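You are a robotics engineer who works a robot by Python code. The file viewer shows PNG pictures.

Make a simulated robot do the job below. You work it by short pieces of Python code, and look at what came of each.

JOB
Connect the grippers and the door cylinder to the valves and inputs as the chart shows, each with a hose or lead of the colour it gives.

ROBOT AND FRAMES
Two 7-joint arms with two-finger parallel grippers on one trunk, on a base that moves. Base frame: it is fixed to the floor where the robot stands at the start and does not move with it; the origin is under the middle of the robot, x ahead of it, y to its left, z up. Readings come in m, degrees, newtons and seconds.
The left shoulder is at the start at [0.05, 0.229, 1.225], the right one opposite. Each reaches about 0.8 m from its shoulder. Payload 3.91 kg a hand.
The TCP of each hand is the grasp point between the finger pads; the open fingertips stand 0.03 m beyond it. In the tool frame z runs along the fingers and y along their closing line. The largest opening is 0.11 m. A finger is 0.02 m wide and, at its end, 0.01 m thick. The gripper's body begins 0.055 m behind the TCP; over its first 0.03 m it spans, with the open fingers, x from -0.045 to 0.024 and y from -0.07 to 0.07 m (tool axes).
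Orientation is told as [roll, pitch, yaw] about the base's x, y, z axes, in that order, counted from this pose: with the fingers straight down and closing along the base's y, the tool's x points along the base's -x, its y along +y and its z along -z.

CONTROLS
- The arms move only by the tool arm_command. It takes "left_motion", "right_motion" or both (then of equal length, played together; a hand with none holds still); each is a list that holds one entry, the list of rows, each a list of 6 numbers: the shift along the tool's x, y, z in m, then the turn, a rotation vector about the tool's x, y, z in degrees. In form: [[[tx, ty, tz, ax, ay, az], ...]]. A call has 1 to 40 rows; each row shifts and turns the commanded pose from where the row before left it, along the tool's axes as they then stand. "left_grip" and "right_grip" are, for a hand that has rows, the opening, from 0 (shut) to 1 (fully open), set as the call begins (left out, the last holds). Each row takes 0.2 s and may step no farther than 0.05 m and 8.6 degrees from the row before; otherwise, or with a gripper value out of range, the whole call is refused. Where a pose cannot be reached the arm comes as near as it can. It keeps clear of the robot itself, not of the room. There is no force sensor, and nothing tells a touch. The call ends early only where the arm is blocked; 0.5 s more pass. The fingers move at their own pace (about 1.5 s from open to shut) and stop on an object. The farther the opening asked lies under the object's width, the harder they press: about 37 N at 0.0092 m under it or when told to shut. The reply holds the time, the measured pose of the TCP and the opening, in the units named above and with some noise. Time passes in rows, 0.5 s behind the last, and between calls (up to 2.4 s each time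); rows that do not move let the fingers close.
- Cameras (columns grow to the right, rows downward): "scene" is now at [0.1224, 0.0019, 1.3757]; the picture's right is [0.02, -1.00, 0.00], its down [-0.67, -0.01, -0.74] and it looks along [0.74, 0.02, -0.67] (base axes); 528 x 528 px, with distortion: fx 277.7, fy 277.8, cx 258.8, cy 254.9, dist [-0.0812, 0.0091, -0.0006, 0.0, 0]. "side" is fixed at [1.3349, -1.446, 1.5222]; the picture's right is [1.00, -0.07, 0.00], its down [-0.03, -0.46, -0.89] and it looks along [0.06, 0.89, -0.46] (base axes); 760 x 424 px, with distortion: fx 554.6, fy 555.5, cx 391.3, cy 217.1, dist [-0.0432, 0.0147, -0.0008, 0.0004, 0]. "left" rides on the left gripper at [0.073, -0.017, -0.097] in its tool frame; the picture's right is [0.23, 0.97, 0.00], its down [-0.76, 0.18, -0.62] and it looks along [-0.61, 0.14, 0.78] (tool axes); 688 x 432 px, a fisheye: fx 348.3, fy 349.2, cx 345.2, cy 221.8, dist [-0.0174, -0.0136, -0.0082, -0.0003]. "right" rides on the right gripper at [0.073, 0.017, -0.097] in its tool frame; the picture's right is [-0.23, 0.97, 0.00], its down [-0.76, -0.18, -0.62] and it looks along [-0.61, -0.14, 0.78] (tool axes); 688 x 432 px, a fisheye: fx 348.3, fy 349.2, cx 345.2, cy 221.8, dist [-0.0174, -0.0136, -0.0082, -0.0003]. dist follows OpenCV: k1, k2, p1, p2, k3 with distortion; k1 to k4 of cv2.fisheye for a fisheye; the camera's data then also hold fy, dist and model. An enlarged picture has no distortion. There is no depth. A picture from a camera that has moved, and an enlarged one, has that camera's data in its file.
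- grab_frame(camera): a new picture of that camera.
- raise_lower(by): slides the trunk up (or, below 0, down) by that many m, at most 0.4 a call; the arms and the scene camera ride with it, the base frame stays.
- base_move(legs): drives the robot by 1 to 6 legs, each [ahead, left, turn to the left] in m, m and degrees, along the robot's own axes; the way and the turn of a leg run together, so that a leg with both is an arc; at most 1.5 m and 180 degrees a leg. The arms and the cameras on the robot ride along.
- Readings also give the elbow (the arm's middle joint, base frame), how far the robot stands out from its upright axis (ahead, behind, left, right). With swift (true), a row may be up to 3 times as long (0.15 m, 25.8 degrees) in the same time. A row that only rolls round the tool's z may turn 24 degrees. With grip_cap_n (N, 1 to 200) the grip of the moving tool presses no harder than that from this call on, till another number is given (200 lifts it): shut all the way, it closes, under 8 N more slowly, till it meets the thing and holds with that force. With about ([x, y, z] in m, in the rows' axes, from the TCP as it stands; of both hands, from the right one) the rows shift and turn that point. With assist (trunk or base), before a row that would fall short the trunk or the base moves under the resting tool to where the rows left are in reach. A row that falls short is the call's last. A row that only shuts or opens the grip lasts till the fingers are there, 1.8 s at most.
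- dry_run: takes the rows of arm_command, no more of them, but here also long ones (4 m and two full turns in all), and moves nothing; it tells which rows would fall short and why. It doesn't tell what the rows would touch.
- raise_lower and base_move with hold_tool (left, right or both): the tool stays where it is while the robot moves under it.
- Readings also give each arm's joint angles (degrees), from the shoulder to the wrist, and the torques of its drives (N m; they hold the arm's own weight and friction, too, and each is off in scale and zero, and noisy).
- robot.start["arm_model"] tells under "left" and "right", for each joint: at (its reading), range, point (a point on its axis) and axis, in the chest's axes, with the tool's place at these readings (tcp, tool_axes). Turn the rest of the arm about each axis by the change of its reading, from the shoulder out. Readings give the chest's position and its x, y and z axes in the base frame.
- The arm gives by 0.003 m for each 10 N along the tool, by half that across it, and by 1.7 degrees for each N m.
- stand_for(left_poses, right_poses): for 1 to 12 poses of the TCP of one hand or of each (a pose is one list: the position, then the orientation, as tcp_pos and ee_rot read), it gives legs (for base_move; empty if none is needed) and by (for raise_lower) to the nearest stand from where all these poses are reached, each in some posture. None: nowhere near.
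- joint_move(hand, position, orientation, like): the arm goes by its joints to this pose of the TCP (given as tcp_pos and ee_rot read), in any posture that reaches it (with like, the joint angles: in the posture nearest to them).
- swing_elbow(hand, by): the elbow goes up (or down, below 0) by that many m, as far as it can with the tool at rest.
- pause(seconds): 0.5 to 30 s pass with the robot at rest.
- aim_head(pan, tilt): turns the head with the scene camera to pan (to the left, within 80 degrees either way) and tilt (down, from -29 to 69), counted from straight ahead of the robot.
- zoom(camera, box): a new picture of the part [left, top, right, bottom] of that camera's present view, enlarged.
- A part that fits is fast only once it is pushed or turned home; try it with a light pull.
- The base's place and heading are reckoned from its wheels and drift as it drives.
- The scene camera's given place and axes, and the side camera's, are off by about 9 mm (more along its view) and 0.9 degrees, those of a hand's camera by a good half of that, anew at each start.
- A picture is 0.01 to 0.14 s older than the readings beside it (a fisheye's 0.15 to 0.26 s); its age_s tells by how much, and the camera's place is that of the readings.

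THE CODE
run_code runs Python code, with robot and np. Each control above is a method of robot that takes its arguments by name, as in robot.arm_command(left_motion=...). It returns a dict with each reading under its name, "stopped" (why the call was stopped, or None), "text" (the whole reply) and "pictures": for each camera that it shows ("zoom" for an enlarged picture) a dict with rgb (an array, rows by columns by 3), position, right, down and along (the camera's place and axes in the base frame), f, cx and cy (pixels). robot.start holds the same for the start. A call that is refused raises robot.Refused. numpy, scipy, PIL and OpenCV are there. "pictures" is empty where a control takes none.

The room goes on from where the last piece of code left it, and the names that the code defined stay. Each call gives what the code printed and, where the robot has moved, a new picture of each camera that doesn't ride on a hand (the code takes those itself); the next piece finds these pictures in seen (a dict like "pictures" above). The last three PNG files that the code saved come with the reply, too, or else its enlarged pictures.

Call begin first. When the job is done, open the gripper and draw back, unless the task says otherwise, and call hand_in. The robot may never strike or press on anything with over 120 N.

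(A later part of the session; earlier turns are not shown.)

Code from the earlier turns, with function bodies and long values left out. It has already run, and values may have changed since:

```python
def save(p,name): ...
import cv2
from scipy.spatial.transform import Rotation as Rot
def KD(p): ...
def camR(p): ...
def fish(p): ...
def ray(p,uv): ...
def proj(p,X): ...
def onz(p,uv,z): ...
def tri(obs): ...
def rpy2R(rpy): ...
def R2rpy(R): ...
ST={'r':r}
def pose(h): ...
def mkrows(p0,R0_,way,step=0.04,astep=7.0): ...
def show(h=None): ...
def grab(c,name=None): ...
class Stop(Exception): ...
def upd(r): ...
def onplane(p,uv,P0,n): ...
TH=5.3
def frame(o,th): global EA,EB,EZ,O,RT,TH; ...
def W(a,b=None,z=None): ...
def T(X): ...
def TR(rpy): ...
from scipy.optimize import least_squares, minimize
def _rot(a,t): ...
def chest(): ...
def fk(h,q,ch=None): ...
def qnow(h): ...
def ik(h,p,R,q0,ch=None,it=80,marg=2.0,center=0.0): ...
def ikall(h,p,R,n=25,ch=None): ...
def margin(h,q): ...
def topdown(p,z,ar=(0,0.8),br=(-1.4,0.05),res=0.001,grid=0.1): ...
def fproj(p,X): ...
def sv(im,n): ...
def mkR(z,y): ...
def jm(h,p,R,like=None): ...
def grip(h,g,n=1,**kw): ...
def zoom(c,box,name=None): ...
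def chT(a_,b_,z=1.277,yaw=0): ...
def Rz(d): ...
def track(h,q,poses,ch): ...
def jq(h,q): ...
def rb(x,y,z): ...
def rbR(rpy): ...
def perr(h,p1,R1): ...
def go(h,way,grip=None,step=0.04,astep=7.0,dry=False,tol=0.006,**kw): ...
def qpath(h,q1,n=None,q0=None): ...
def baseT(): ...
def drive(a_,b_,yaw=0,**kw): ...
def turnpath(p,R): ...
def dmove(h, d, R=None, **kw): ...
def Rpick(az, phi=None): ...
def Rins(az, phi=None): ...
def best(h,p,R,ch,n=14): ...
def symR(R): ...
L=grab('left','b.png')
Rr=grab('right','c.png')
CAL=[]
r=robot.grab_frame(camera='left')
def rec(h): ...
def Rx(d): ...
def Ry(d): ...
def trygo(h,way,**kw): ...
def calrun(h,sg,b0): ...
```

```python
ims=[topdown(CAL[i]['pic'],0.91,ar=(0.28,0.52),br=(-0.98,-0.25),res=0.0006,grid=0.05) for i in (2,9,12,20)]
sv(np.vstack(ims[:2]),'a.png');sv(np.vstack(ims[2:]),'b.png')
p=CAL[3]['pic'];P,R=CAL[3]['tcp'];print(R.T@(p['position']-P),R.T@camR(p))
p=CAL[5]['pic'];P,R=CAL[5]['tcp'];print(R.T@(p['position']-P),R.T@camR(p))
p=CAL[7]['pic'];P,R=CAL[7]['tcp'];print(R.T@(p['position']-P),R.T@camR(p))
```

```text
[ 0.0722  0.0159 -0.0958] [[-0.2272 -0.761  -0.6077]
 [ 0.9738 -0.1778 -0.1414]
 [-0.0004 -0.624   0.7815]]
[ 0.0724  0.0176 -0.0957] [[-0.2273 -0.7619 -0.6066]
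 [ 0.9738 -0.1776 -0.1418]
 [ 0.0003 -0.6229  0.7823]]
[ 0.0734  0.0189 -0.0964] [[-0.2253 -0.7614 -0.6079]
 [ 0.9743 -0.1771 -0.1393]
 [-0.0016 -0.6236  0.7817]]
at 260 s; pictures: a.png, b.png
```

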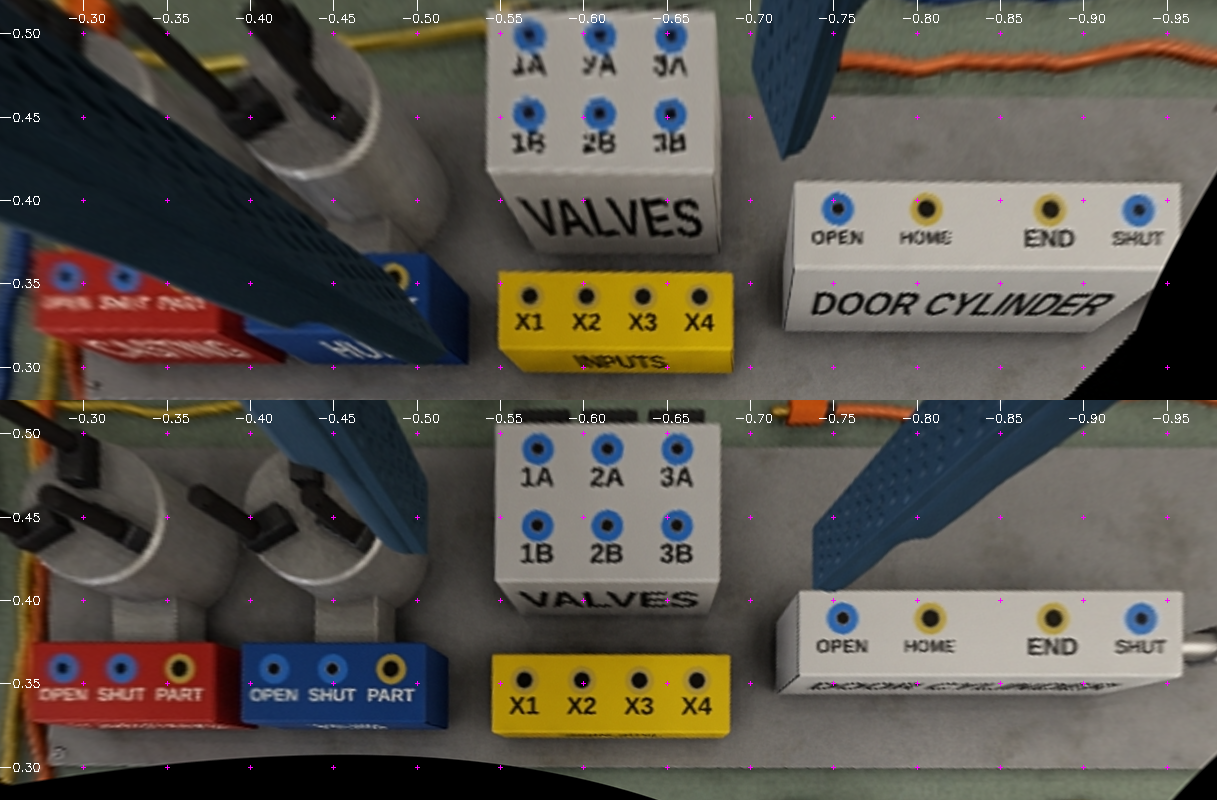

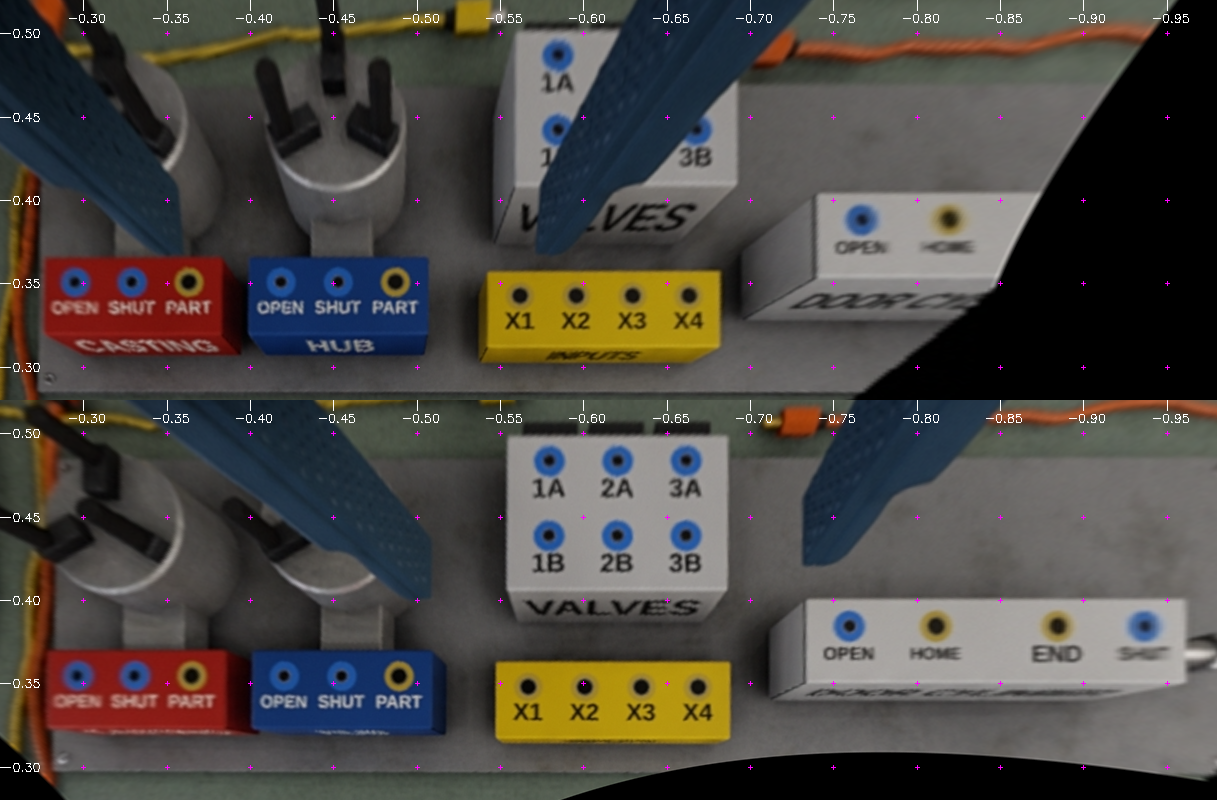

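```python
SK={'CO':(0.35,-0.293,0.912),'CS':(0.35,-0.327,0.912),'CP':(0.35,-0.361,0.912),'HO':(0.35,-0.417,0.912),'HS':(0.35,-0.451,0.912),'HP':(0.35,-0.485,0.912),
'X1':(0.345,-0.565,0.905),'X2':(0.345,-0.599,0.905),'X3':(0.345,-0.633,0.905),'X4':(0.345,-0.667,0.905),
'1A':(0.467,-0.577,0.93),'2A':(0.467,-0.615,0.93),'3A':(0.467,-0.653,0.93),'1B':(0.425,-0.577,0.93),'2B':(0.425,-0.615,0.93),'3B':(0.425,-0.653,0.93),
'DO':(0.38,-0.748,0.92),'DH':(0.38,-0.798,0.92),'DE':(0.38,-0.868,0.92),'DS':(0.38,-0.918,0.92)}
SK={k:np.array(v) for k,v in SK.items()}
AIR={'CO','CS','HO','HS','1A','2A','3A','1B','2B','3B','DO','DS'}
def patch(p,c,half,res):
    n=int(round(half/res));g=np.arange(-n,n+1)*res
    A,B=np.meshgrid(-g,-g,indexing='ij');X=W(np.c_[c[0]+A.ravel(),c[1]+B.ravel(),np.full(A.size,c[2])])
    uv=fproj(p,X);H,Wd=p['rgb'].shape[:2]
    ok=((uv[:,0]>1)&(uv[:,0]<Wd-2)&(uv[:,1]>1)&(uv[:,1]<H-2)).reshape(A.shape)
    im=cv2.remap(np.ascontiguousarray(p['rgb']).astype(np.float32),uv[:,0].reshape(A.shape).astype(np.float32),uv[:,1].reshape(A.shape).astype(np.float32),cv2.INTER_CUBIC)
    return im,ok,n
def findsock(p,k,c=None,search=0.012,res=0.0003):
    c=SK[k] if c is None else c
    v=(W(c)-p['position'])@camR(p)
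    if v[2]<0.03: return None
    d=W(c)-p['position'];el=-d[2]/np.linalg.norm(d)
    if el<0.2: return None
    ro=0.0078;im,ok,n=patch(p,c,search+ro,res)
    g=im.max(2);m=int(round(ro/res));yy,xx=np.mgrid[-m:m+1,-m:m+1]*res;rr=np.hypot(xx,yy)
    r0=0.0033 if k in AIR else 0.0046
    t=np.clip((rr-r0)/0.0016+0.5,0,1).astype(np.float32);mask=(rr<=ro).astype(np.float32)
    t0=(t-(t*mask).sum()/mask.sum())*mask;t0/=np.linalg.norm(t0)
    num=cv2.matchTemplate(g,t0,cv2.TM_CCORR);s1=cv2.matchTemplate(g,mask,cv2.TM_CCORR);s2=cv2.matchTemplate(g*g,mask,cv2.TM_CCORR)
    sc=num/np.sqrt(np.maximum(s2-s1*s1/mask.sum(),0)+mask.sum()*25)
    bad=cv2.matchTemplate((~ok).astype(np.float32),mask,cv2.TM_CCORR)>0.5;sc[bad]=-1
    i,j=np.unravel_index(sc.argmax(),sc.shape)
    if sc[i,j]<0.8 or i in (0,sc.shape[0]-1) or j in (0,sc.shape[1]-1): return None
    def sub(a,b,c_): return 0.5*(a-c_)/(a-2*b+c_)
    fi=i+sub(sc[i-1,j],sc[i,j],sc[i+1,j]);fj=j+sub(sc[i,j-1],sc[i,j],sc[i,j+1])
    X=np.array([c[0]-(fi+m-n)*res,c[1]-(fj+m-n)*res,c[2]])
    return fproj(p,W(X))[0],X,sc[i,j]
OBS=[]
for i,d in enumerate(CAL):
    o=[(k,findsock(d['pic'],k,search=0.014)) for k in SK];o=[(k,x) for k,x in o if x is not None]
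    OBS+=[(i,k,x[0]) for k,x in o];print(i,d['h'],len(o),end='; ')
def corr(p,x):
    # correct a camera by a shift and turn in its own axes
    R=camR(p);R2=R@Rot.from_rotvec(x[3:6]).as_matrix();q=dict(p);q['position']=np.array(p['position'])+R@x[:3];q['right'],q['down'],q['along']=R2.T;return q
NOM={'left':(np.array([0.073,-0.017,-0.097]),None),'right':(np.array([0.073,0.017,-0.097]),None)}
for h in NOM:
    ds=[d for d in CAL if d['h']==h]
    t=np.array([d['tcp'][1].T@(d['pic']['position']-d['tcp'][0]) for d in ds]);Rm=Rot.from_matrix([d['tcp'][1].T@camR(d['pic']) for d in ds])
    NOM[h]=(t.mean(0),Rm.mean().as_matrix());print('\n',h,t.mean(0),t.std(0),np.degrees((Rm.mean().inv()*Rm).as_rotvec().std(0)))
def fromtcp(p,h,P,R):
    q=dict(p);q['position']=P+R@NOM[h][0];q['right'],q['down'],q['along']=(R@NOM[h][1]).T;return q
keys=list(SK)
def ba(mode,OBS):
    cams=[d['pic'] if mode=='given' else fromtcp(d['pic'],d['h'],*(d['tcp'] if mode=='tcp' else fk(d['h'],d['q'],d['ch'])[:2])) for d in CAL]
    grp={}
    for i,k,uv in OBS: grp.setdefault(i,[]).append((keys.index(k),uv))
    grp={i:(np.array([a for a,b in g]),np.array([b for a,b in g])) for i,g in grp.items()}
    def f(x):
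        X=W(x[12:].reshape(-1,3));out=[]
        for i,(ix,uv) in grp.items():
            out.append((fproj(corr(cams[i],x[:6] if CAL[i]['h']=='left' else x[6:12]),X[ix])-uv).ravel())
        return np.concatenate(out)
    s=least_squares(f,np.r_[np.zeros(12),np.array([SK[k] for k in keys]).ravel()],loss='soft_l1',f_scale=0.5,x_scale=0.01)
    e=np.linalg.norm(s.fun.reshape(-1,2),axis=1);print(mode,'median',np.median(e),'90%',np.percentile(e,90),'max',e.max(),'\n',s.x[:6],s.x[6:12]);return s,e
for mode in ('tcp','fk','given'): s,e=ba(mode,OBS)
for k,v in zip(keys,s.x[12:].reshape(-1,3)): print(k,v)
```

```text
0 right 15; 1 right 12; 2 right 14; 3 right 17; 4 right 17; 5 right 13; 6 right 4; 7 right 4; 8 right 7; 9 right 20; 10 right 15; 11 left 16; 12 left 13; 13 left 10; 14 left 14; 15 left 13; 16 left 9; 17 left 5; 18 left 0; 19 left 13; 20 left 20; 21 left 7; 
 left [ 0.0733 -0.0175 -0.0963] [0.0007 0.001  0.001 ] [0.0744 0.0521 0.0489]

 right [ 0.0725  0.0174 -0.0966] [0.0007 0.0008 0.001 ] [0.0522 0.0586 0.061 ]
tcp median 0.7065866532267069 90% 1.1604699250516728 max 2.365477789575668 
 [ 0.0047  0.0001  0.0041 -0.0036  0.0085 -0.0002] [-0.0021 -0.0058  0.0071 -0.0006  0.0061 -0.0052]
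fk median 0.6263745598743896 90% 1.138019372168843 max 2.7396243921436643 
 [ 0.0054 -0.0024  0.0029 -0.0148  0.0057 -0.0003] [-0.0024 -0.0059  0.0069 -0.0009  0.0081 -0.0049]
given median 0.8770730768987283 90% 1.6680996477932137 max 2.5051018896190946 
 [ 0.0055 -0.0026  0.0037 -0.0112  0.0087 -0.0018] [-0.0019 -0.0071  0.0073 -0.003   0.0077 -0.0051]
CO [ 0.3578 -0.277   0.8964]
CS [ 0.358  -0.3133  0.8963]
CP [ 0.3582 -0.3493  0.8964]
HO [ 0.3584 -0.4075  0.8966]
HS [ 0.3585 -0.4436  0.8967]
HP [ 0.3587 -0.4795  0.8967]
X1 [ 0.3542 -0.5593  0.8907]
X2 [ 0.3541 -0.5952  0.891 ]
X3 [ 0.3542 -0.6311  0.891 ]
X4 [ 0.3546 -0.6669  0.891 ]
1A [ 0.481  -0.5726  0.9128]
2A [ 0.481  -0.6125  0.9127]
3A [ 0.4811 -0.6525  0.9131]
1B [ 0.4369 -0.5728  0.9129]
2B [ 0.4373 -0.6127  0.9127]
3B [ 0.4374 -0.6526  0.9127]
DO [ 0.385  -0.7473  0.913 ]
DH [ 0.3856 -0.7973  0.9125]
DE [ 0.3859 -0.8673  0.9125]
DS [ 0.3862 -0.9175  0.9123]
at 260 s; pictures: none, as the robot has not moved
```

```python
for k,v in zip(keys,s.x[12:].reshape(-1,3)): SK[k]=v.copy()
HE={'left':s.x[:6].copy(),'right':s.x[6:12].copy()}
OBS=[]
for i,d in enumerate(CAL):
    pc=corr(d['pic'],HE[d['h']])
    o=[(k,findsock(pc,k,search=0.005)) for k in SK];OBS+=[(i,k,x[0]) for k,x in o if x is not None]
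print(len(OBS))
def model(y):
    th=y[0];M={}
    for j,k in enumerate(['CO','CS','CP']): M[k]=(y[1],y[2]-0.036*j,y[3])
    for j,k in enumerate(['HO','HS','HP']): M[k]=(y[1],y[4]-0.036*j,y[3])
    for j in range(4): M['X%d'%(j+1)]=(y[5],y[6]-0.036*j,y[7])
    for j in range(3): M['%dA'%(j+1)]=(y[8]+0.044,y[9]-0.04*j,y[10]);M['%dB'%(j+1)]=(y[8],y[9]-0.04*j,y[10])
    for k,d in zip(['DO','DH','DE','DS'],[0,0.05,0.12,0.17]): M[k]=(y[11],y[12]-d,y[13])
    P=np.array([M[k] for k in keys]);c=np.array([0.4,-0.6,0]);return (P-c)@Rz(np.degrees(th)).T+c
y0=np.array([0,0.358,-0.277,0.8965,-0.4075,0.354,-0.559,0.891,0.437,-0.5727,0.913,0.3856,-0.7473,0.9125])
def ba2(mode,sp=0.001,sr=0.002):
    cams=[d['pic'] if mode=='given' else fromtcp(d['pic'],d['h'],*(d['tcp'] if mode=='tcp' else fk(d['h'],d['q'],d['ch'])[:2])) for d in CAL]
    grp={}
    for i,k,uv in OBS: grp.setdefault(i,[]).append((keys.index(k),uv))
    grp={i:(np.array([a for a,b in g]),np.array([b for a,b in g])) for i,g in grp.items()}
    n=len(CAL)
    def f(x):
        X=W(model(x[12:26]));out=[];D=x[26:].reshape(-1,6)
        for i,(ix,uv) in grp.items():
            out.append((fproj(corr(cams[i],(x[:6] if CAL[i]['h']=='left' else x[6:12])+D[i]),X[ix])-uv).ravel()/0.2)
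        return np.concatenate(out+[(D/[sp,sp,sp,sr,sr,sr]).ravel()])
    s=least_squares(f,np.r_[HE['left'],HE['right'],y0,np.zeros(6*n)],loss='soft_l1',f_scale=2,x_scale=0.01,max_nfev=30)
    e=np.linalg.norm(s.fun[:2*len(OBS)].reshape(-1,2),axis=1)*0.2;D=s.x[26:].reshape(-1,6)
    print(mode,'cost',round(s.cost),'median',np.median(e).round(3),'90%',np.percentile(e,90).round(3),'\n',s.x[:6],s.x[6:12],'\n',s.x[12:26],'\n sd',D.std(0));return s
BA={m:ba2(m) for m in ('tcp','fk','given')}
```

```text
297
tcp cost 46 median 0.048 90% 0.109 
 [ 0.0052 -0.001   0.003  -0.0095  0.0076 -0.0005] [-0.0024 -0.005   0.0062  0.0001  0.007  -0.0038] 
 [ 0.0029  0.3594 -0.2774  0.898  -0.4074  0.3545 -0.5594  0.892   0.4374 -0.5734  0.9141  0.3845 -0.7484  0.914 ] 
 sd [0.0004 0.0005 0.0006 0.0006 0.0008 0.0011]
fk cost 42 median 0.047 90% 0.109 
 [ 0.005  -0.0007  0.003  -0.0099  0.0065 -0.0005] [-0.0024 -0.0054  0.0063 -0.0003  0.0067 -0.0033] 
 [ 0.003   0.3592 -0.2773  0.8975 -0.4074  0.3544 -0.5593  0.8915  0.4373 -0.5734  0.9136  0.3844 -0.7483  0.9135] 
 sd [0.0004 0.0005 0.0004 0.0005 0.0008 0.0009]
given cost 47 median 0.046 90% 0.109 
 [ 0.0052 -0.001   0.0033 -0.01    0.0079 -0.0007] [-0.0022 -0.005   0.0067 -0.0004  0.0072 -0.004 ] 
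 [ 0.0032  0.3599 -0.2772  0.8979 -0.4072  0.355  -0.5592  0.8918  0.4379 -0.5732  0.914   0.385  -0.7481  0.9138] 
 sd [0.0007 0.0004 0.0006 0.0005 0.0008 0.0008]
at 260 s; pictures: none, as the robot has not moved
```

```python
x=BA['tcp'].x;HE={'left':x[:6].copy(),'right':x[6:12].copy()};y=x[12:26].copy();th=np.degrees(y[0]);y[0]=0
c=np.array([0.4,-0.6,0]);cw=W(c);frame((0,0),TH+th);frame(cw-W(c),TH)
SK={k:v for k,v in zip(keys,model(y))}
def camh(h,p):
    return corr(fromtcp(p,h,*pose(h)),HE[h])
def hcam(h,box=None):
    p=grab(h) if box is None else zoom(h,box)
    return camh(h,p)
go('left',[(W(0.22,-0.6,1.12),None),(W(0.15,-0.2,1.2),RT@Rins(0,20))]);go('right',[(W(0.1,-1.0,1.2),RT@Rins(0,20))])
upd(robot.pause(seconds=0.5))
ZS=[zoom('scene',[100,160,300,300]),zoom('scene',[220,160,420,300])];ZD=[zoom('side',[270,155,400,235]),zoom('side',[260,200,420,320])]
def pnp(pics,x0=np.zeros(6),search=0.012,sp=0.02,sr=0.03,ks=None,verbose=True):
    obs=[]
    for p in pics:
        pc=corr(p,x0)
        for k in (ks or SK):
            o=findsock(pc,k,search=search)
            if o is not None: obs.append((p,k,o[0]))
    if len(obs)<3: return None,len(obs)
    f=lambda x: np.concatenate([(fproj(corr(p,x),W(SK[k]))[0]-uv)/0.2 for p,k,uv in obs]+[(x-x0)/[sp,sp,sp,sr,sr,sr]])
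    s=least_squares(f,x0,loss='soft_l1',x_scale=0.01)
    e=np.linalg.norm(s.fun[:-6].reshape(-1,2),axis=1)*0.2
    if verbose: print(len(obs),'ports, median px',np.median(e).round(2),'max',e.max().round(2),s.x)
    return s.x,len(obs)
sv(np.vstack([topdown(p,0.9,ar=(0.28,0.52),br=(-0.98,-0.25),res=0.0006,grid=0.05) for p in ZS]),'a.png')
sv(np.vstack([topdown(p,0.9,ar=(0.28,0.52),br=(-0.98,-0.25),res=0.0006,grid=0.05) for p in ZD]),'b.png')
print(SK)
```

```text
{'CO': array([ 0.3594, -0.2774,  0.898 ]), 'CS': array([ 0.3594, -0.3134,  0.898 ]), 'CP': array([ 0.3594, -0.3494,  0.898 ]), 'HO': array([ 0.3594, -0.4074,  0.898 ]), 'HS': array([ 0.3594, -0.4434,  0.898 ]), 'HP': array([ 0.3594, -0.4794,  0.898 ]), 'X1': array([ 0.3545, -0.5594,  0.892 ]), 'X2': array([ 0.3545, -0.5954,  0.892 ]), 'X3': array([ 0.3545, -0.6314,  0.892 ]), 'X4': array([ 0.3545, -0.6674,  0.892 ]), '1A': array([ 0.4814, -0.5734,  0.9141]), '2A': array([ 0.4814, -0.6134,  0.9141]), '3A': array([ 0.4814, -0.6534,  0.9141]), '1B': array([ 0.4374, -0.5734,  0.9141]), '2B': array([ 0.4374, -0.6134,  0.9141]), '3B': array([ 0.4374, -0.6534,  0.9141]), 'DO': array([ 0.3845, -0.7484,  0.914 ]), 'DH': array([ 0.3845, -0.7984,  0.914 ]), 'DE': array([ 0.3845, -0.8684,  0.914 ]), 'DS': array([ 0.3845, -0.9184,  0.914 ])}
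at 265 s; pictures: scene, side, a.png, b.png
```

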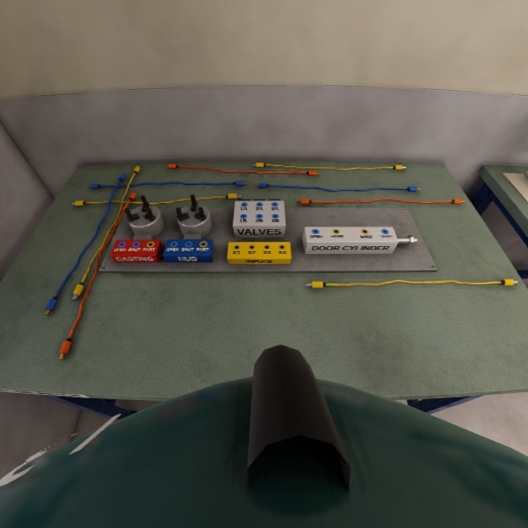

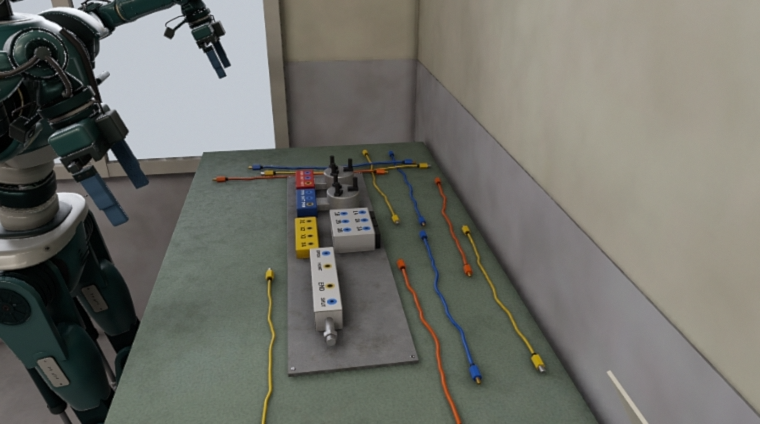

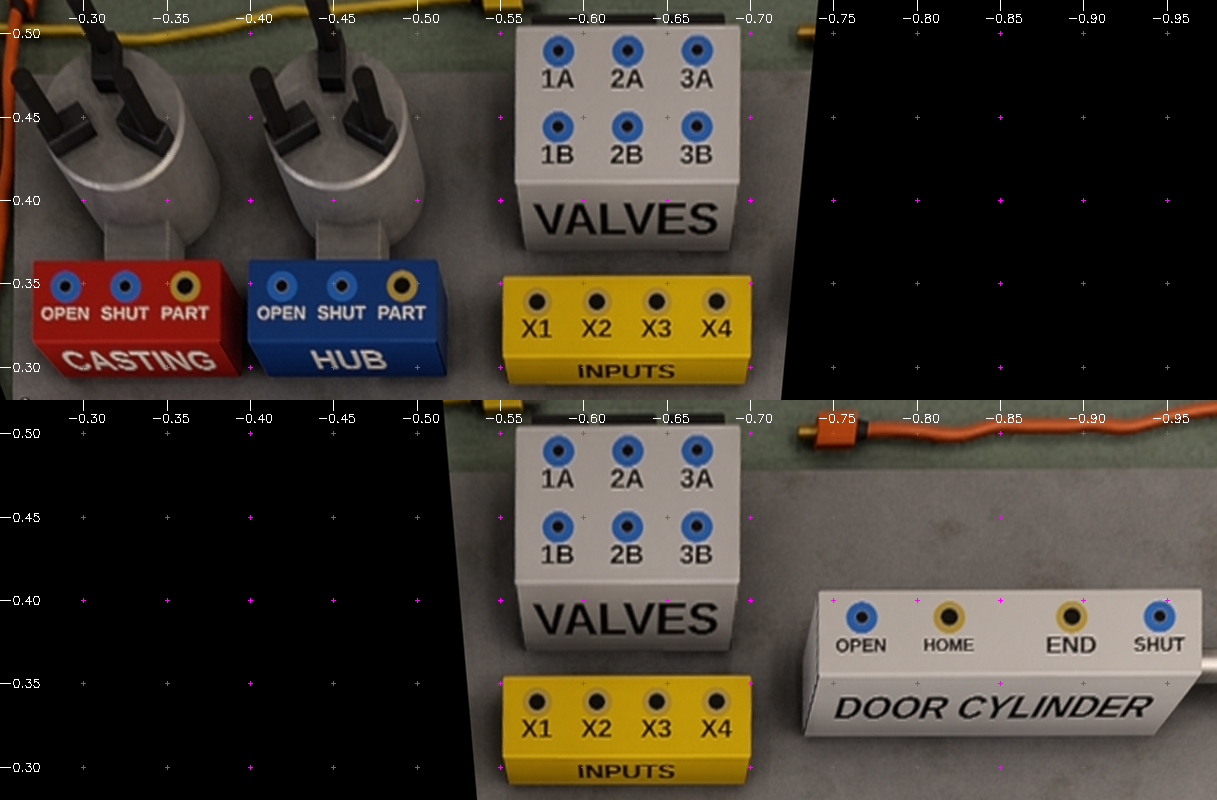

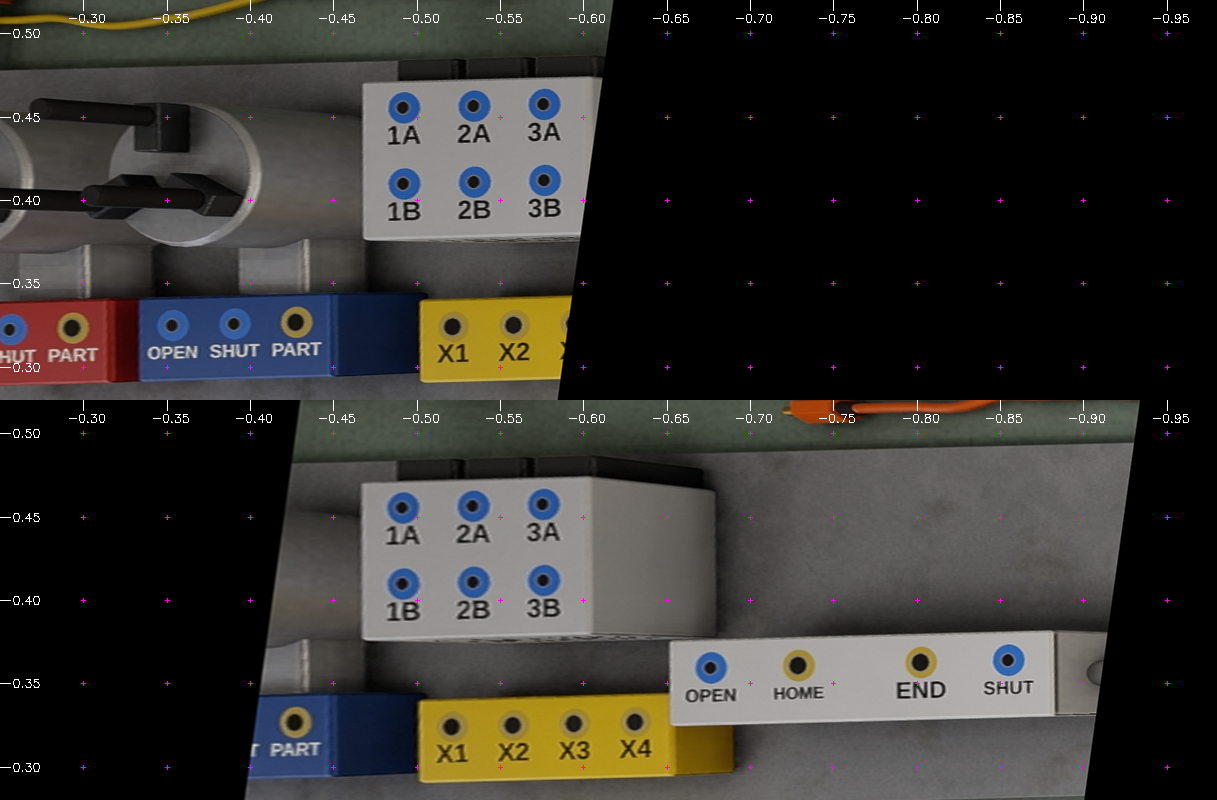

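```python
def px2T(u,v,z=0.9): return np.array([0.52-(v%400)*0.0006,-0.25-u*0.0006,z])
def seed(items):
    obs=[(p,k,fproj(p,W(px2T(*uv)))[0]) for p,k,uv in items]
    return least_squares(lambda x:np.concatenate([fproj(corr(p,x),W(SK[k]))[0]-uv for p,k,uv in obs]+[x/0.05]),np.zeros(6),x_scale=0.01).x
x0=seed([(ZS[0],'CO',(65,287)),(ZS[0],'X4',(716,301)),(ZS[0],'1A',(558,50)),(ZS[1],'DS',(1159,616)),(ZS[1],'3B',(696,526))])
HE['scene'],n=pnp(ZS,x0,search=0.006)
x0=seed([(ZD[0],'CP',(72,328)),(ZD[1],'X4',(634,722)),(ZD[0],'1A',(403,107)),(ZD[1],'DS',(1007,660)),(ZD[1],'3B',(543,580))])
xs,n=pnp(ZD,x0,search=0.006,sp=0.1,sr=0.1)
ps=corr(ZD[0],xs);SIDE_T=(T(ps['position']),RT.T@camR(ps));print(SIDE_T[0])
def sidecam(p):
    q=dict(p);q['position']=W(SIDE_T[0]);q['right'],q['down'],q['along']=(RT@SIDE_T[1]).T;return q
def cam(c,box=None):
    p=grab(c) if box is None else zoom(c,box)
    return sidecam(p) if c=='side' else corr(p,HE['scene']) if c=='scene' else camh(c,p)
# bench height by plane sweep on the front-right yellow lead and the texture
CC=[corr(fromtcp(d['pic'],d['h'],*d['tcp']),HE[d['h']]+BA['tcp'].x[26:].reshape(-1,6)[i]) for i,d in enumerate(CAL)]
PS=cam('scene');PD=cam('side')
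print('plate corners',[T(tri([(PS,a_),(PD,b_)])[0]) for a_,b_ in [((437,270),(289,374)),((409,208),(417,360))]])
print('table corners',[T(tri([(PS,a_),(PD,b_)])[0]) for a_,b_ in [((80,163),(425,142))]])
sv(topdown(PS,0.86,res=0.001,ar=(-0.05,0.8),br=(-1.3,0.05)),'a.png');sv(topdown(PD,0.86,res=0.001,ar=(-0.05,0.8),br=(-1.3,0.05)),'b.png')
```

```text
30 ports, median px 0.06 max 0.09 [-0.0049 -0.0045  0.0141  0.0037 -0.0114  0.0015]
29 ports, median px 0.17 max 0.37 [-0.0038  0.0168 -0.0235 -0.0046  0.0286  0.0006]
[ 0.3497 -1.7445  1.5181]
plate corners [array([ 0.3033, -1.0431,  0.866 ]), array([ 0.5184, -1.0442,  0.869 ])]
table corners [array([0.7712, 0.0287, 0.862 ])]
at 265 s; pictures: a.png, b.png
```

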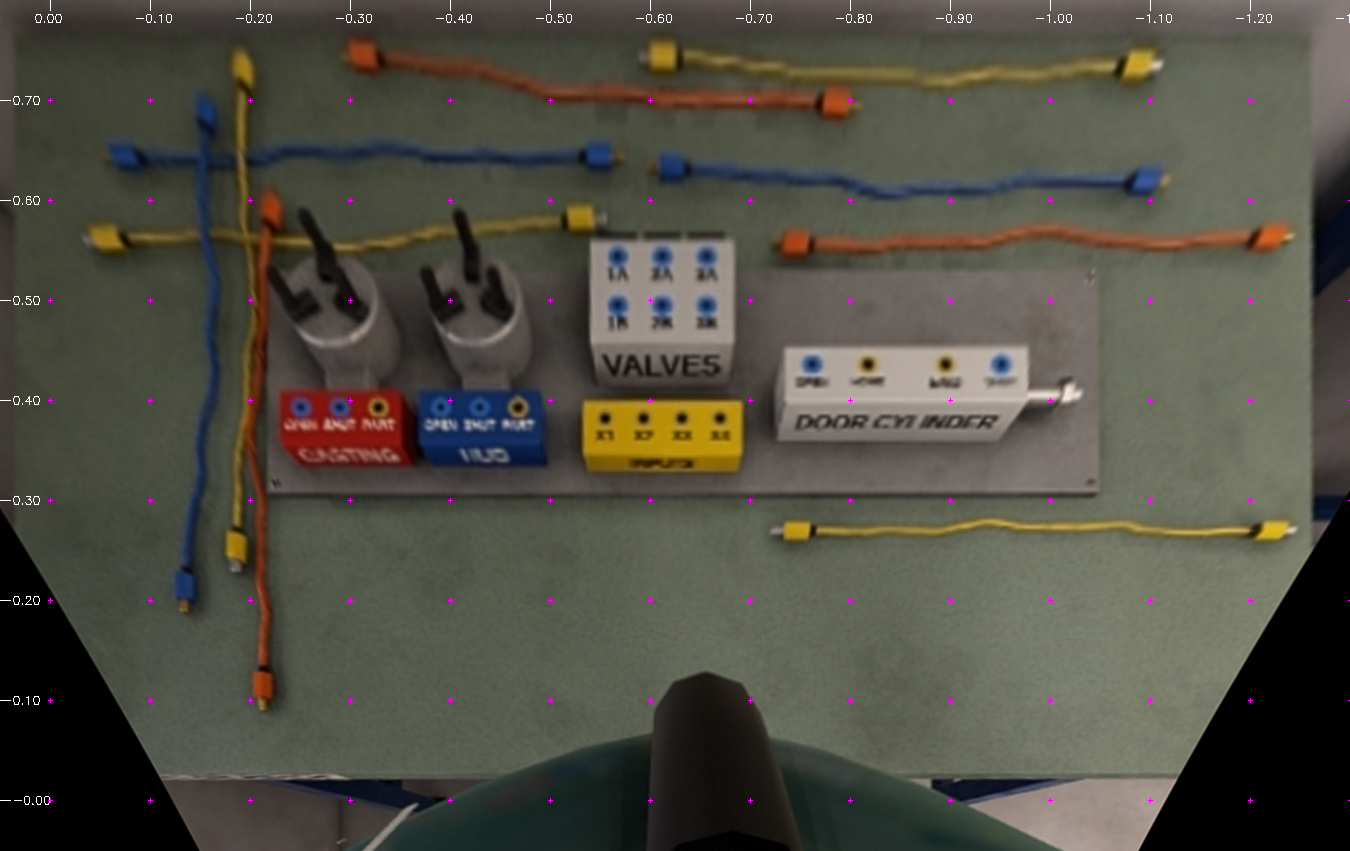

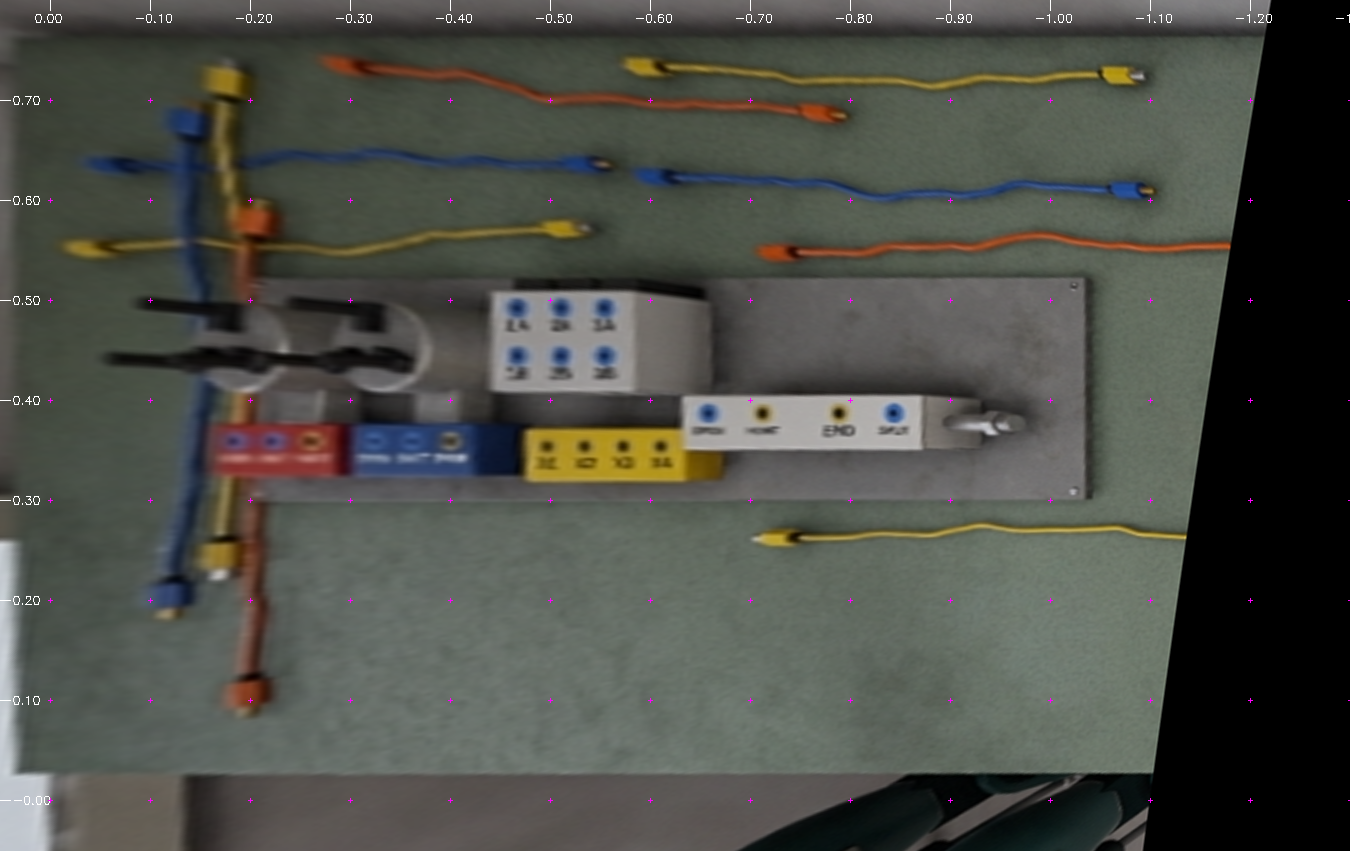

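```python
ZT=0.860
def info(h):
    r=ST['r'];p,R=pose(h);q=qnow(h)
    print(h,'T',T(p),'z',(RT.T@R[:,2]).round(2),'w',r[h+'_gripper_width'],'q',q.round().astype(int).tolist(),'elb',T(r[h+'_elbow']).round(3))
w=[(W(0.15,-0.19,1.05),RT@Rins(0,0)),(W(0.19,-0.17,0.97),RT@Rpick(180,55))]
trygo('left',w);info('left')
upd(robot.pause(seconds=0.5));P1=cam('left');save(P1,'a.png')
uv=fproj(P1,W([[0.21,-0.135,0.868],[0.25,-0.185,0.868],[0.113,-0.213,0.868]]));print(uv)
```

```text
left T [ 0.1927 -0.1711  0.9706] z [-0.58 -0.01 -0.82] w 0.1103 q [66, 60, -82, 70, 90, -109, 11] elb [ 0.013 -0.138  1.209]
[[362.4852 243.7337]
 [276.4297 290.0548]
 [274.7208  76.1699]]
at 268 s; pictures: scene, side, a.png
```

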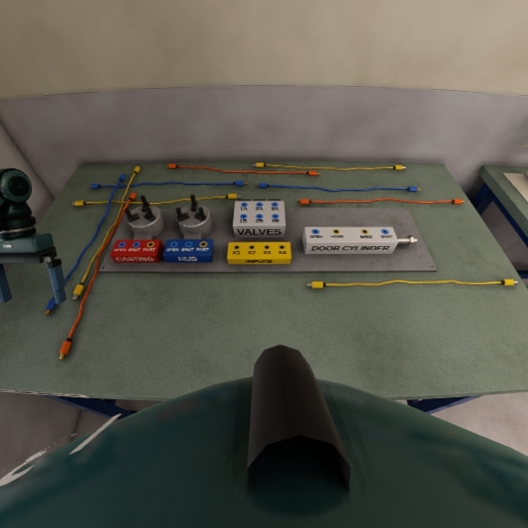

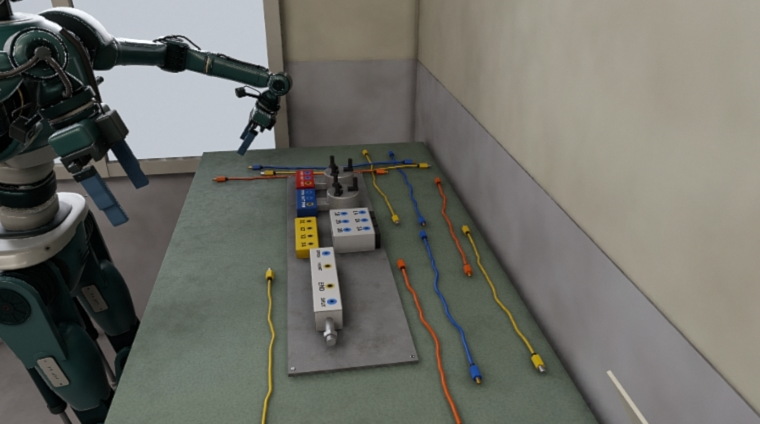

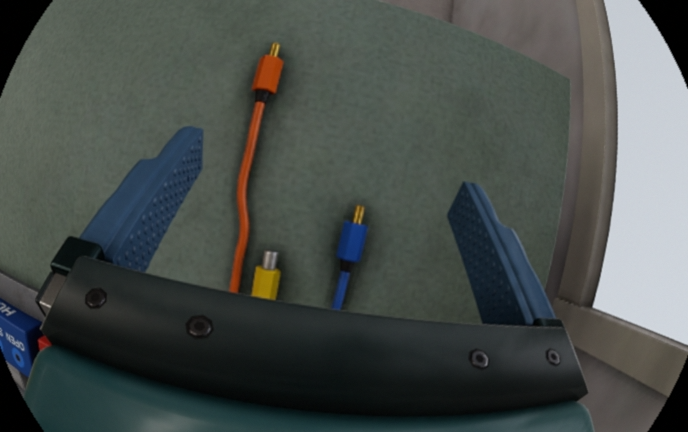

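```python
Z=cam('left',[290,170,420,300]);save(Z,'a.png')
im1=topdown(Z,0.868,ar=(0.17,0.25),br=(-0.165,-0.105),res=0.00012,grid=0.01)
go('left',[(W(0.24,-0.19,0.97),RT@Rpick(180,55))]);upd(robot.pause(seconds=0.5))
Z2=cam('left',[260,150,400,290])
im2=topdown(Z2,0.868,ar=(0.21,0.29),br=(-0.215,-0.155),res=0.00012,grid=0.01)
sv(np.hstack([im1,im2]),'b.png')
save(cam('side',[205,150,285,195]),'c.png')
```

```text
at 269 s; pictures: scene, side, a.png, b.png, c.png
```

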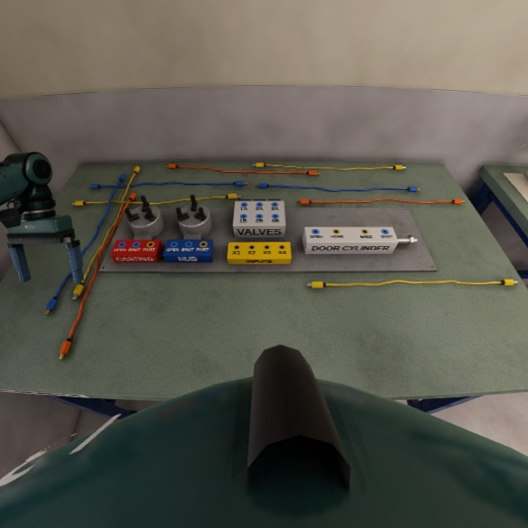

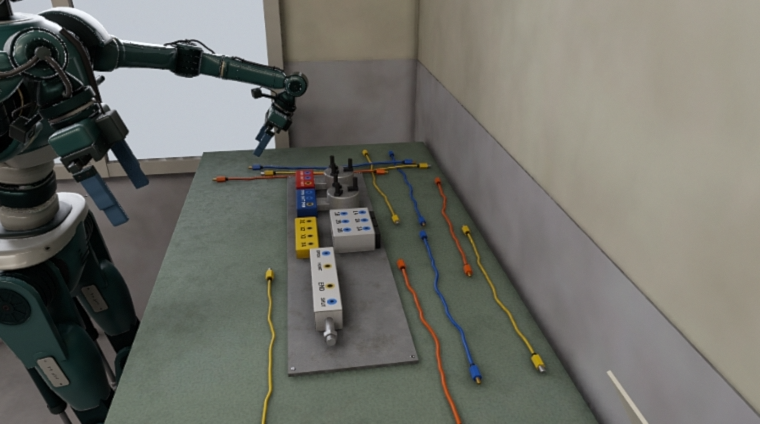

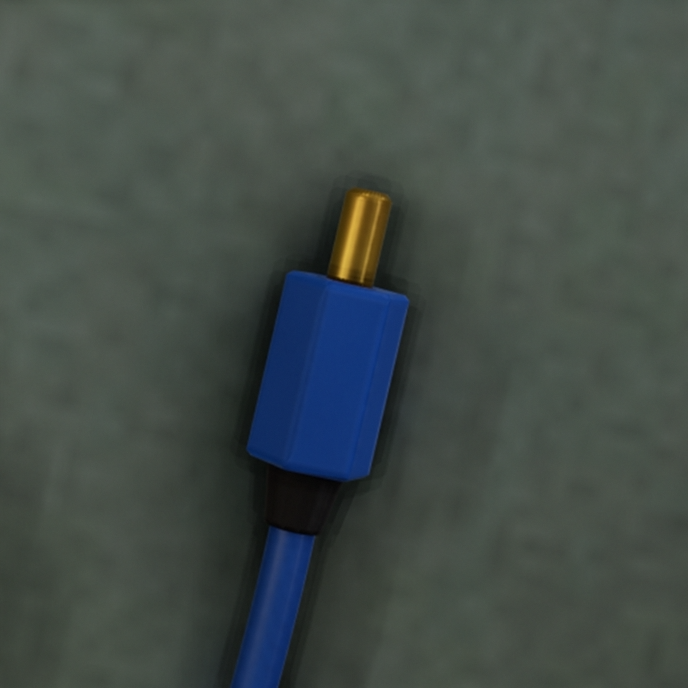

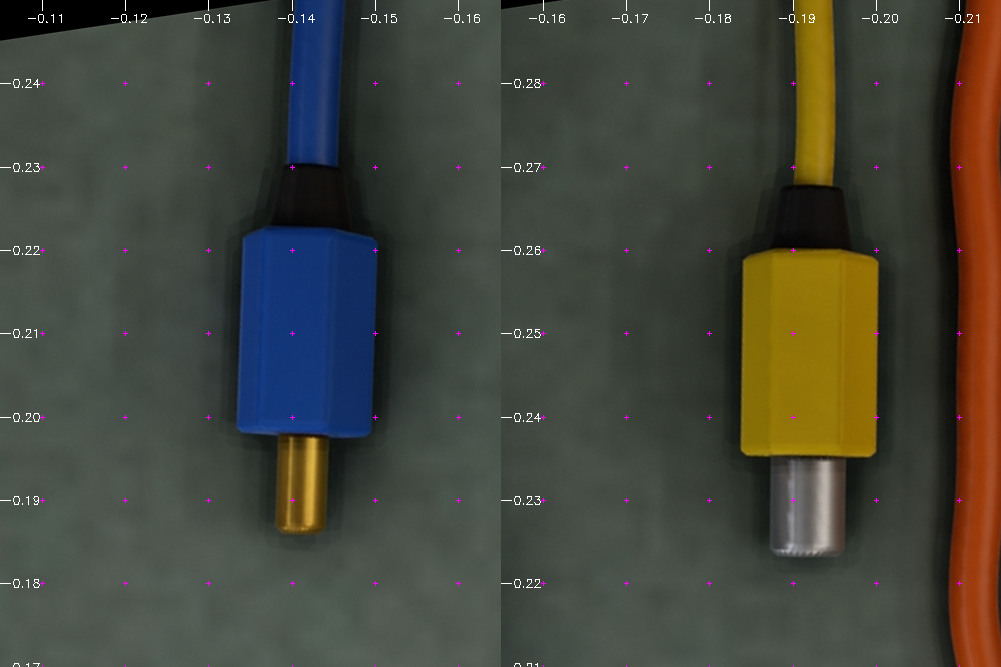

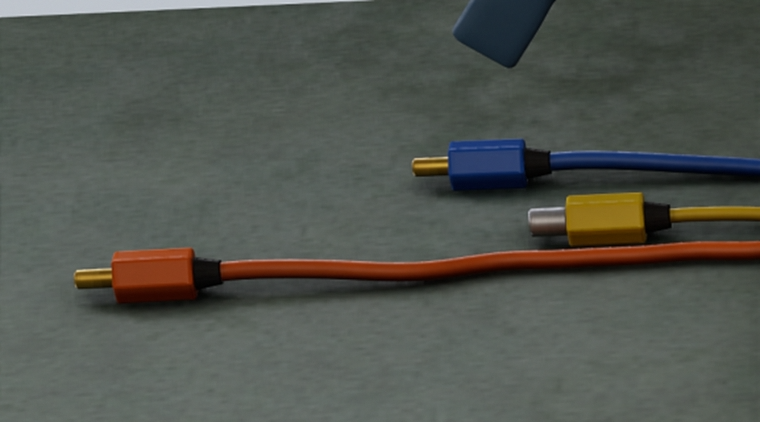

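```python
ZD2=cam('side',[205,150,285,195])
print(T(tri([(Z,(369,192)),(ZD2,(413,166))])[0]),tri([(Z,(369,192)),(ZD2,(413,166))])[1])
ty=fproj(Z2,W(0.2232,-0.1917,0.868))[0];print(T(tri([(Z2,ty),(ZD2,(529,222))])[0]))
def colmask(im,col):
    hsv=cv2.cvtColor(np.clip(im,0,255).astype(np.uint8),cv2.COLOR_RGB2HSV);H,S,V=[hsv[...,i].astype(int) for i in range(3)]
    if col=='blue': return (H>100)&(H<120)&(S>165)&(V>45)
    if col=='orange': return (H>=3)&(H<15)&(S>170)&(V>55)
    if col=='yellow': return (H>=20)&(H<33)&(S>170)&(V>60)
def findplug(p,col,guess,half=0.04,z=None,res=0.00025,dbg=None):
    z=ZT+0.008 if z is None else z
    im,ok,n=patch(p,(guess[0],guess[1],z),half,res)
    m=(colmask(im,col)&ok).astype(np.uint8);m=cv2.morphologyEx(m,cv2.MORPH_CLOSE,np.ones((3,3),np.uint8))
    dark=((im.max(2)<42)&ok).astype(np.float32)
    best=None;g=np.arange(-90,91)*res;A,B=np.meshgrid(-g,-g,indexing='ij');mf=m.astype(np.float32)
    def tpl(az):
        c,s=np.cos(np.radians(az)),np.sin(np.radians(az));S_=A*c+B*s;Y=-A*s+B*c
        sm=lambda d:np.clip(d/res+0.5,0,1)
        body=sm(0.0122-abs(S_))*sm(0.008-abs(Y));outer=sm(0.0152-abs(S_))*sm(0.011-abs(Y))-body
        rel=sm(0.003-abs(S_+0.0165))*sm(0.0035-abs(Y))
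        return ((body-outer)/body.sum()).astype(np.float32),(rel/rel.sum()).astype(np.float32)
    def score(az):
        t1,t2=tpl(az);sc=cv2.matchTemplate(mf,t1,cv2.TM_CCORR)+0.15*cv2.matchTemplate(dark,t2,cv2.TM_CCORR)
        i,j=np.unravel_index(sc.argmax(),sc.shape);return sc[i,j],az,i,j
    b=max(score(az) for az in range(0,360,10));b=max(score(az) for az in np.arange(b[1]-8,b[1]+8.1,1))
    sc,az,i,j=b;c=np.array([guess[0]-(i+90-n)*res,guess[1]-(j+90-n)*res,ZT+0.007]);az=(az+180)%360-180
    if dbg:
        o=np.clip(im,0,255).astype(np.uint8).copy();d=np.array([np.cos(np.radians(az)),np.sin(np.radians(az))]);e=np.array([-d[1],d[0]])
        f=lambda v:(int(round((guess[1]-v[1])/res+n)),int(round((guess[0]-v[0])/res+n)))
        cv2.polylines(o,[np.array([f(c[:2]+d*s_+e*y_) for s_,y_ in [(-.012,-.008),(.012,-.008),(.012,0),(.024,0),(.012,0),(.012,.008),(-.012,.008)]])],True,(255,255,255),1)
        sv(o,dbg)
    return c,az,float(sc)
print(findplug(Z,'blue',(0.21,-0.14),dbg='a.png'));print(findplug(Z2,'yellow',(0.25,-0.19),dbg='b.png'))
def line3(im,p,P,col=(255,255,255),closed=False):
    uv=fproj(p,np.array(P));cv2.polylines(im,[np.round(uv*8).astype(np.int32)],closed,col,1,cv2.LINE_AA,3)
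def drawfingers(im,p,h):
    P,R=pose(h);w=ST['r'][h+'_gripper_width']/2
    for s in (1,-1):
        for yy in (w,w+0.01): line3(im,p,[P+R@[x,s*yy,z] for x,z in [(-.01,0),(-.01,.03),(.01,.03),(.01,0)]],(0,255,0) if yy==w else (255,0,255))
P,R=pose('left');uv=fproj(PD,P)[0];Zs=cam('side',[uv[0]-40,uv[1]-20,uv[0]+40,uv[1]+25]);im=Zs['rgb'].copy();drawfingers(im,Zs,'left')
P1=cam('left');im2=P1['rgb'].copy();drawfingers(im2,P1,'left');sv(np.hstack([im,im2[:im.shape[0]]]),'c.png')
```

```text
[ 0.1854 -0.141   0.8669] [0.0008617357033550525, 0.0008617357033551188]
[ 0.2233 -0.1916  0.8664]
(array([ 0.2102, -0.142 ,  0.867 ]), np.float64(178.0), 1.1160796880722046)
(array([ 0.2475, -0.192 ,  0.867 ]), np.float64(179.0), 1.1107182502746582)
at 269 s; pictures: a.png, b.png, c.png
```

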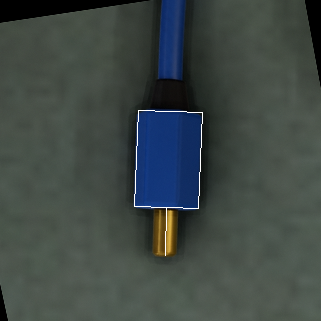

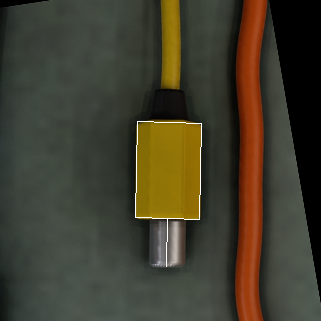

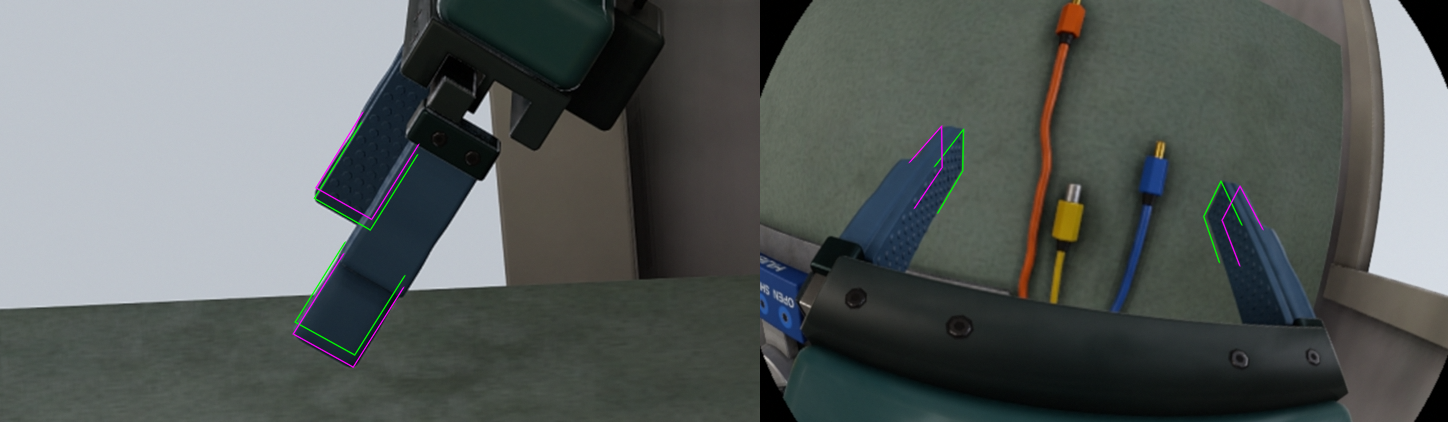

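```python
go('left',[(W(0.2,-0.25,1.1),RT@Rins(0,10))])
Rv=RT@mkR([-0.1,0.95,-0.3],[1,0,0]);print(Rv[:,0])
o=best('right',W(0.05,-0.9,1.05),RT@Rins(90,10),None);print(o)
trygo('right',[(W(0.06,-0.98,1.06),RT@Rins(90,8))]);info('right');upd(robot.pause(seconds=0.5))
P=cam('right');im=P['rgb'].copy()
bb=baseT()
for yy,col in ((-0.12,(255,255,0)),):
    for a_ in np.arange(0,0.26,0.05): line3(im,P,[W(bb[0]+a_,bb[1]+yy,z) for z in np.linspace(0.5,1.2,15)],col)
    for z in np.arange(0.5,1.21,0.1): line3(im,P,[W(bb[0]+a_,bb[1]+yy,z) for a_ in np.linspace(0,0.25,8)],col)
sv(im,'a.png')
D=cam('side',[0,0,300,424]);im=D['rgb'].copy()
for a_ in np.arange(0,0.26,0.05): line3(im,D,[W(bb[0]+a_,bb[1]-0.07,z) for z in np.linspace(0.5,1.2,15)],(255,255,0))
for z in np.arange(0.5,1.21,0.1): line3(im,D,[W(bb[0]+a_,bb[1]-0.07,z) for a_ in np.linspace(0,0.25,8)],(255,255,0))
sv(im,'b.png');print(bb)
```

```text
[-0.0221  0.3003  0.9536]
{}
right T [ 0.061  -0.9827  1.0616] z [-0.    0.14 -0.99] w 0.1097 q [80, 103, -87, 137, 93, -79, -57] elb [-0.195 -1.16   1.283]
[-0.1935 -0.6218 -0.3182]
at 275 s; pictures: scene, side, a.png, b.png
```

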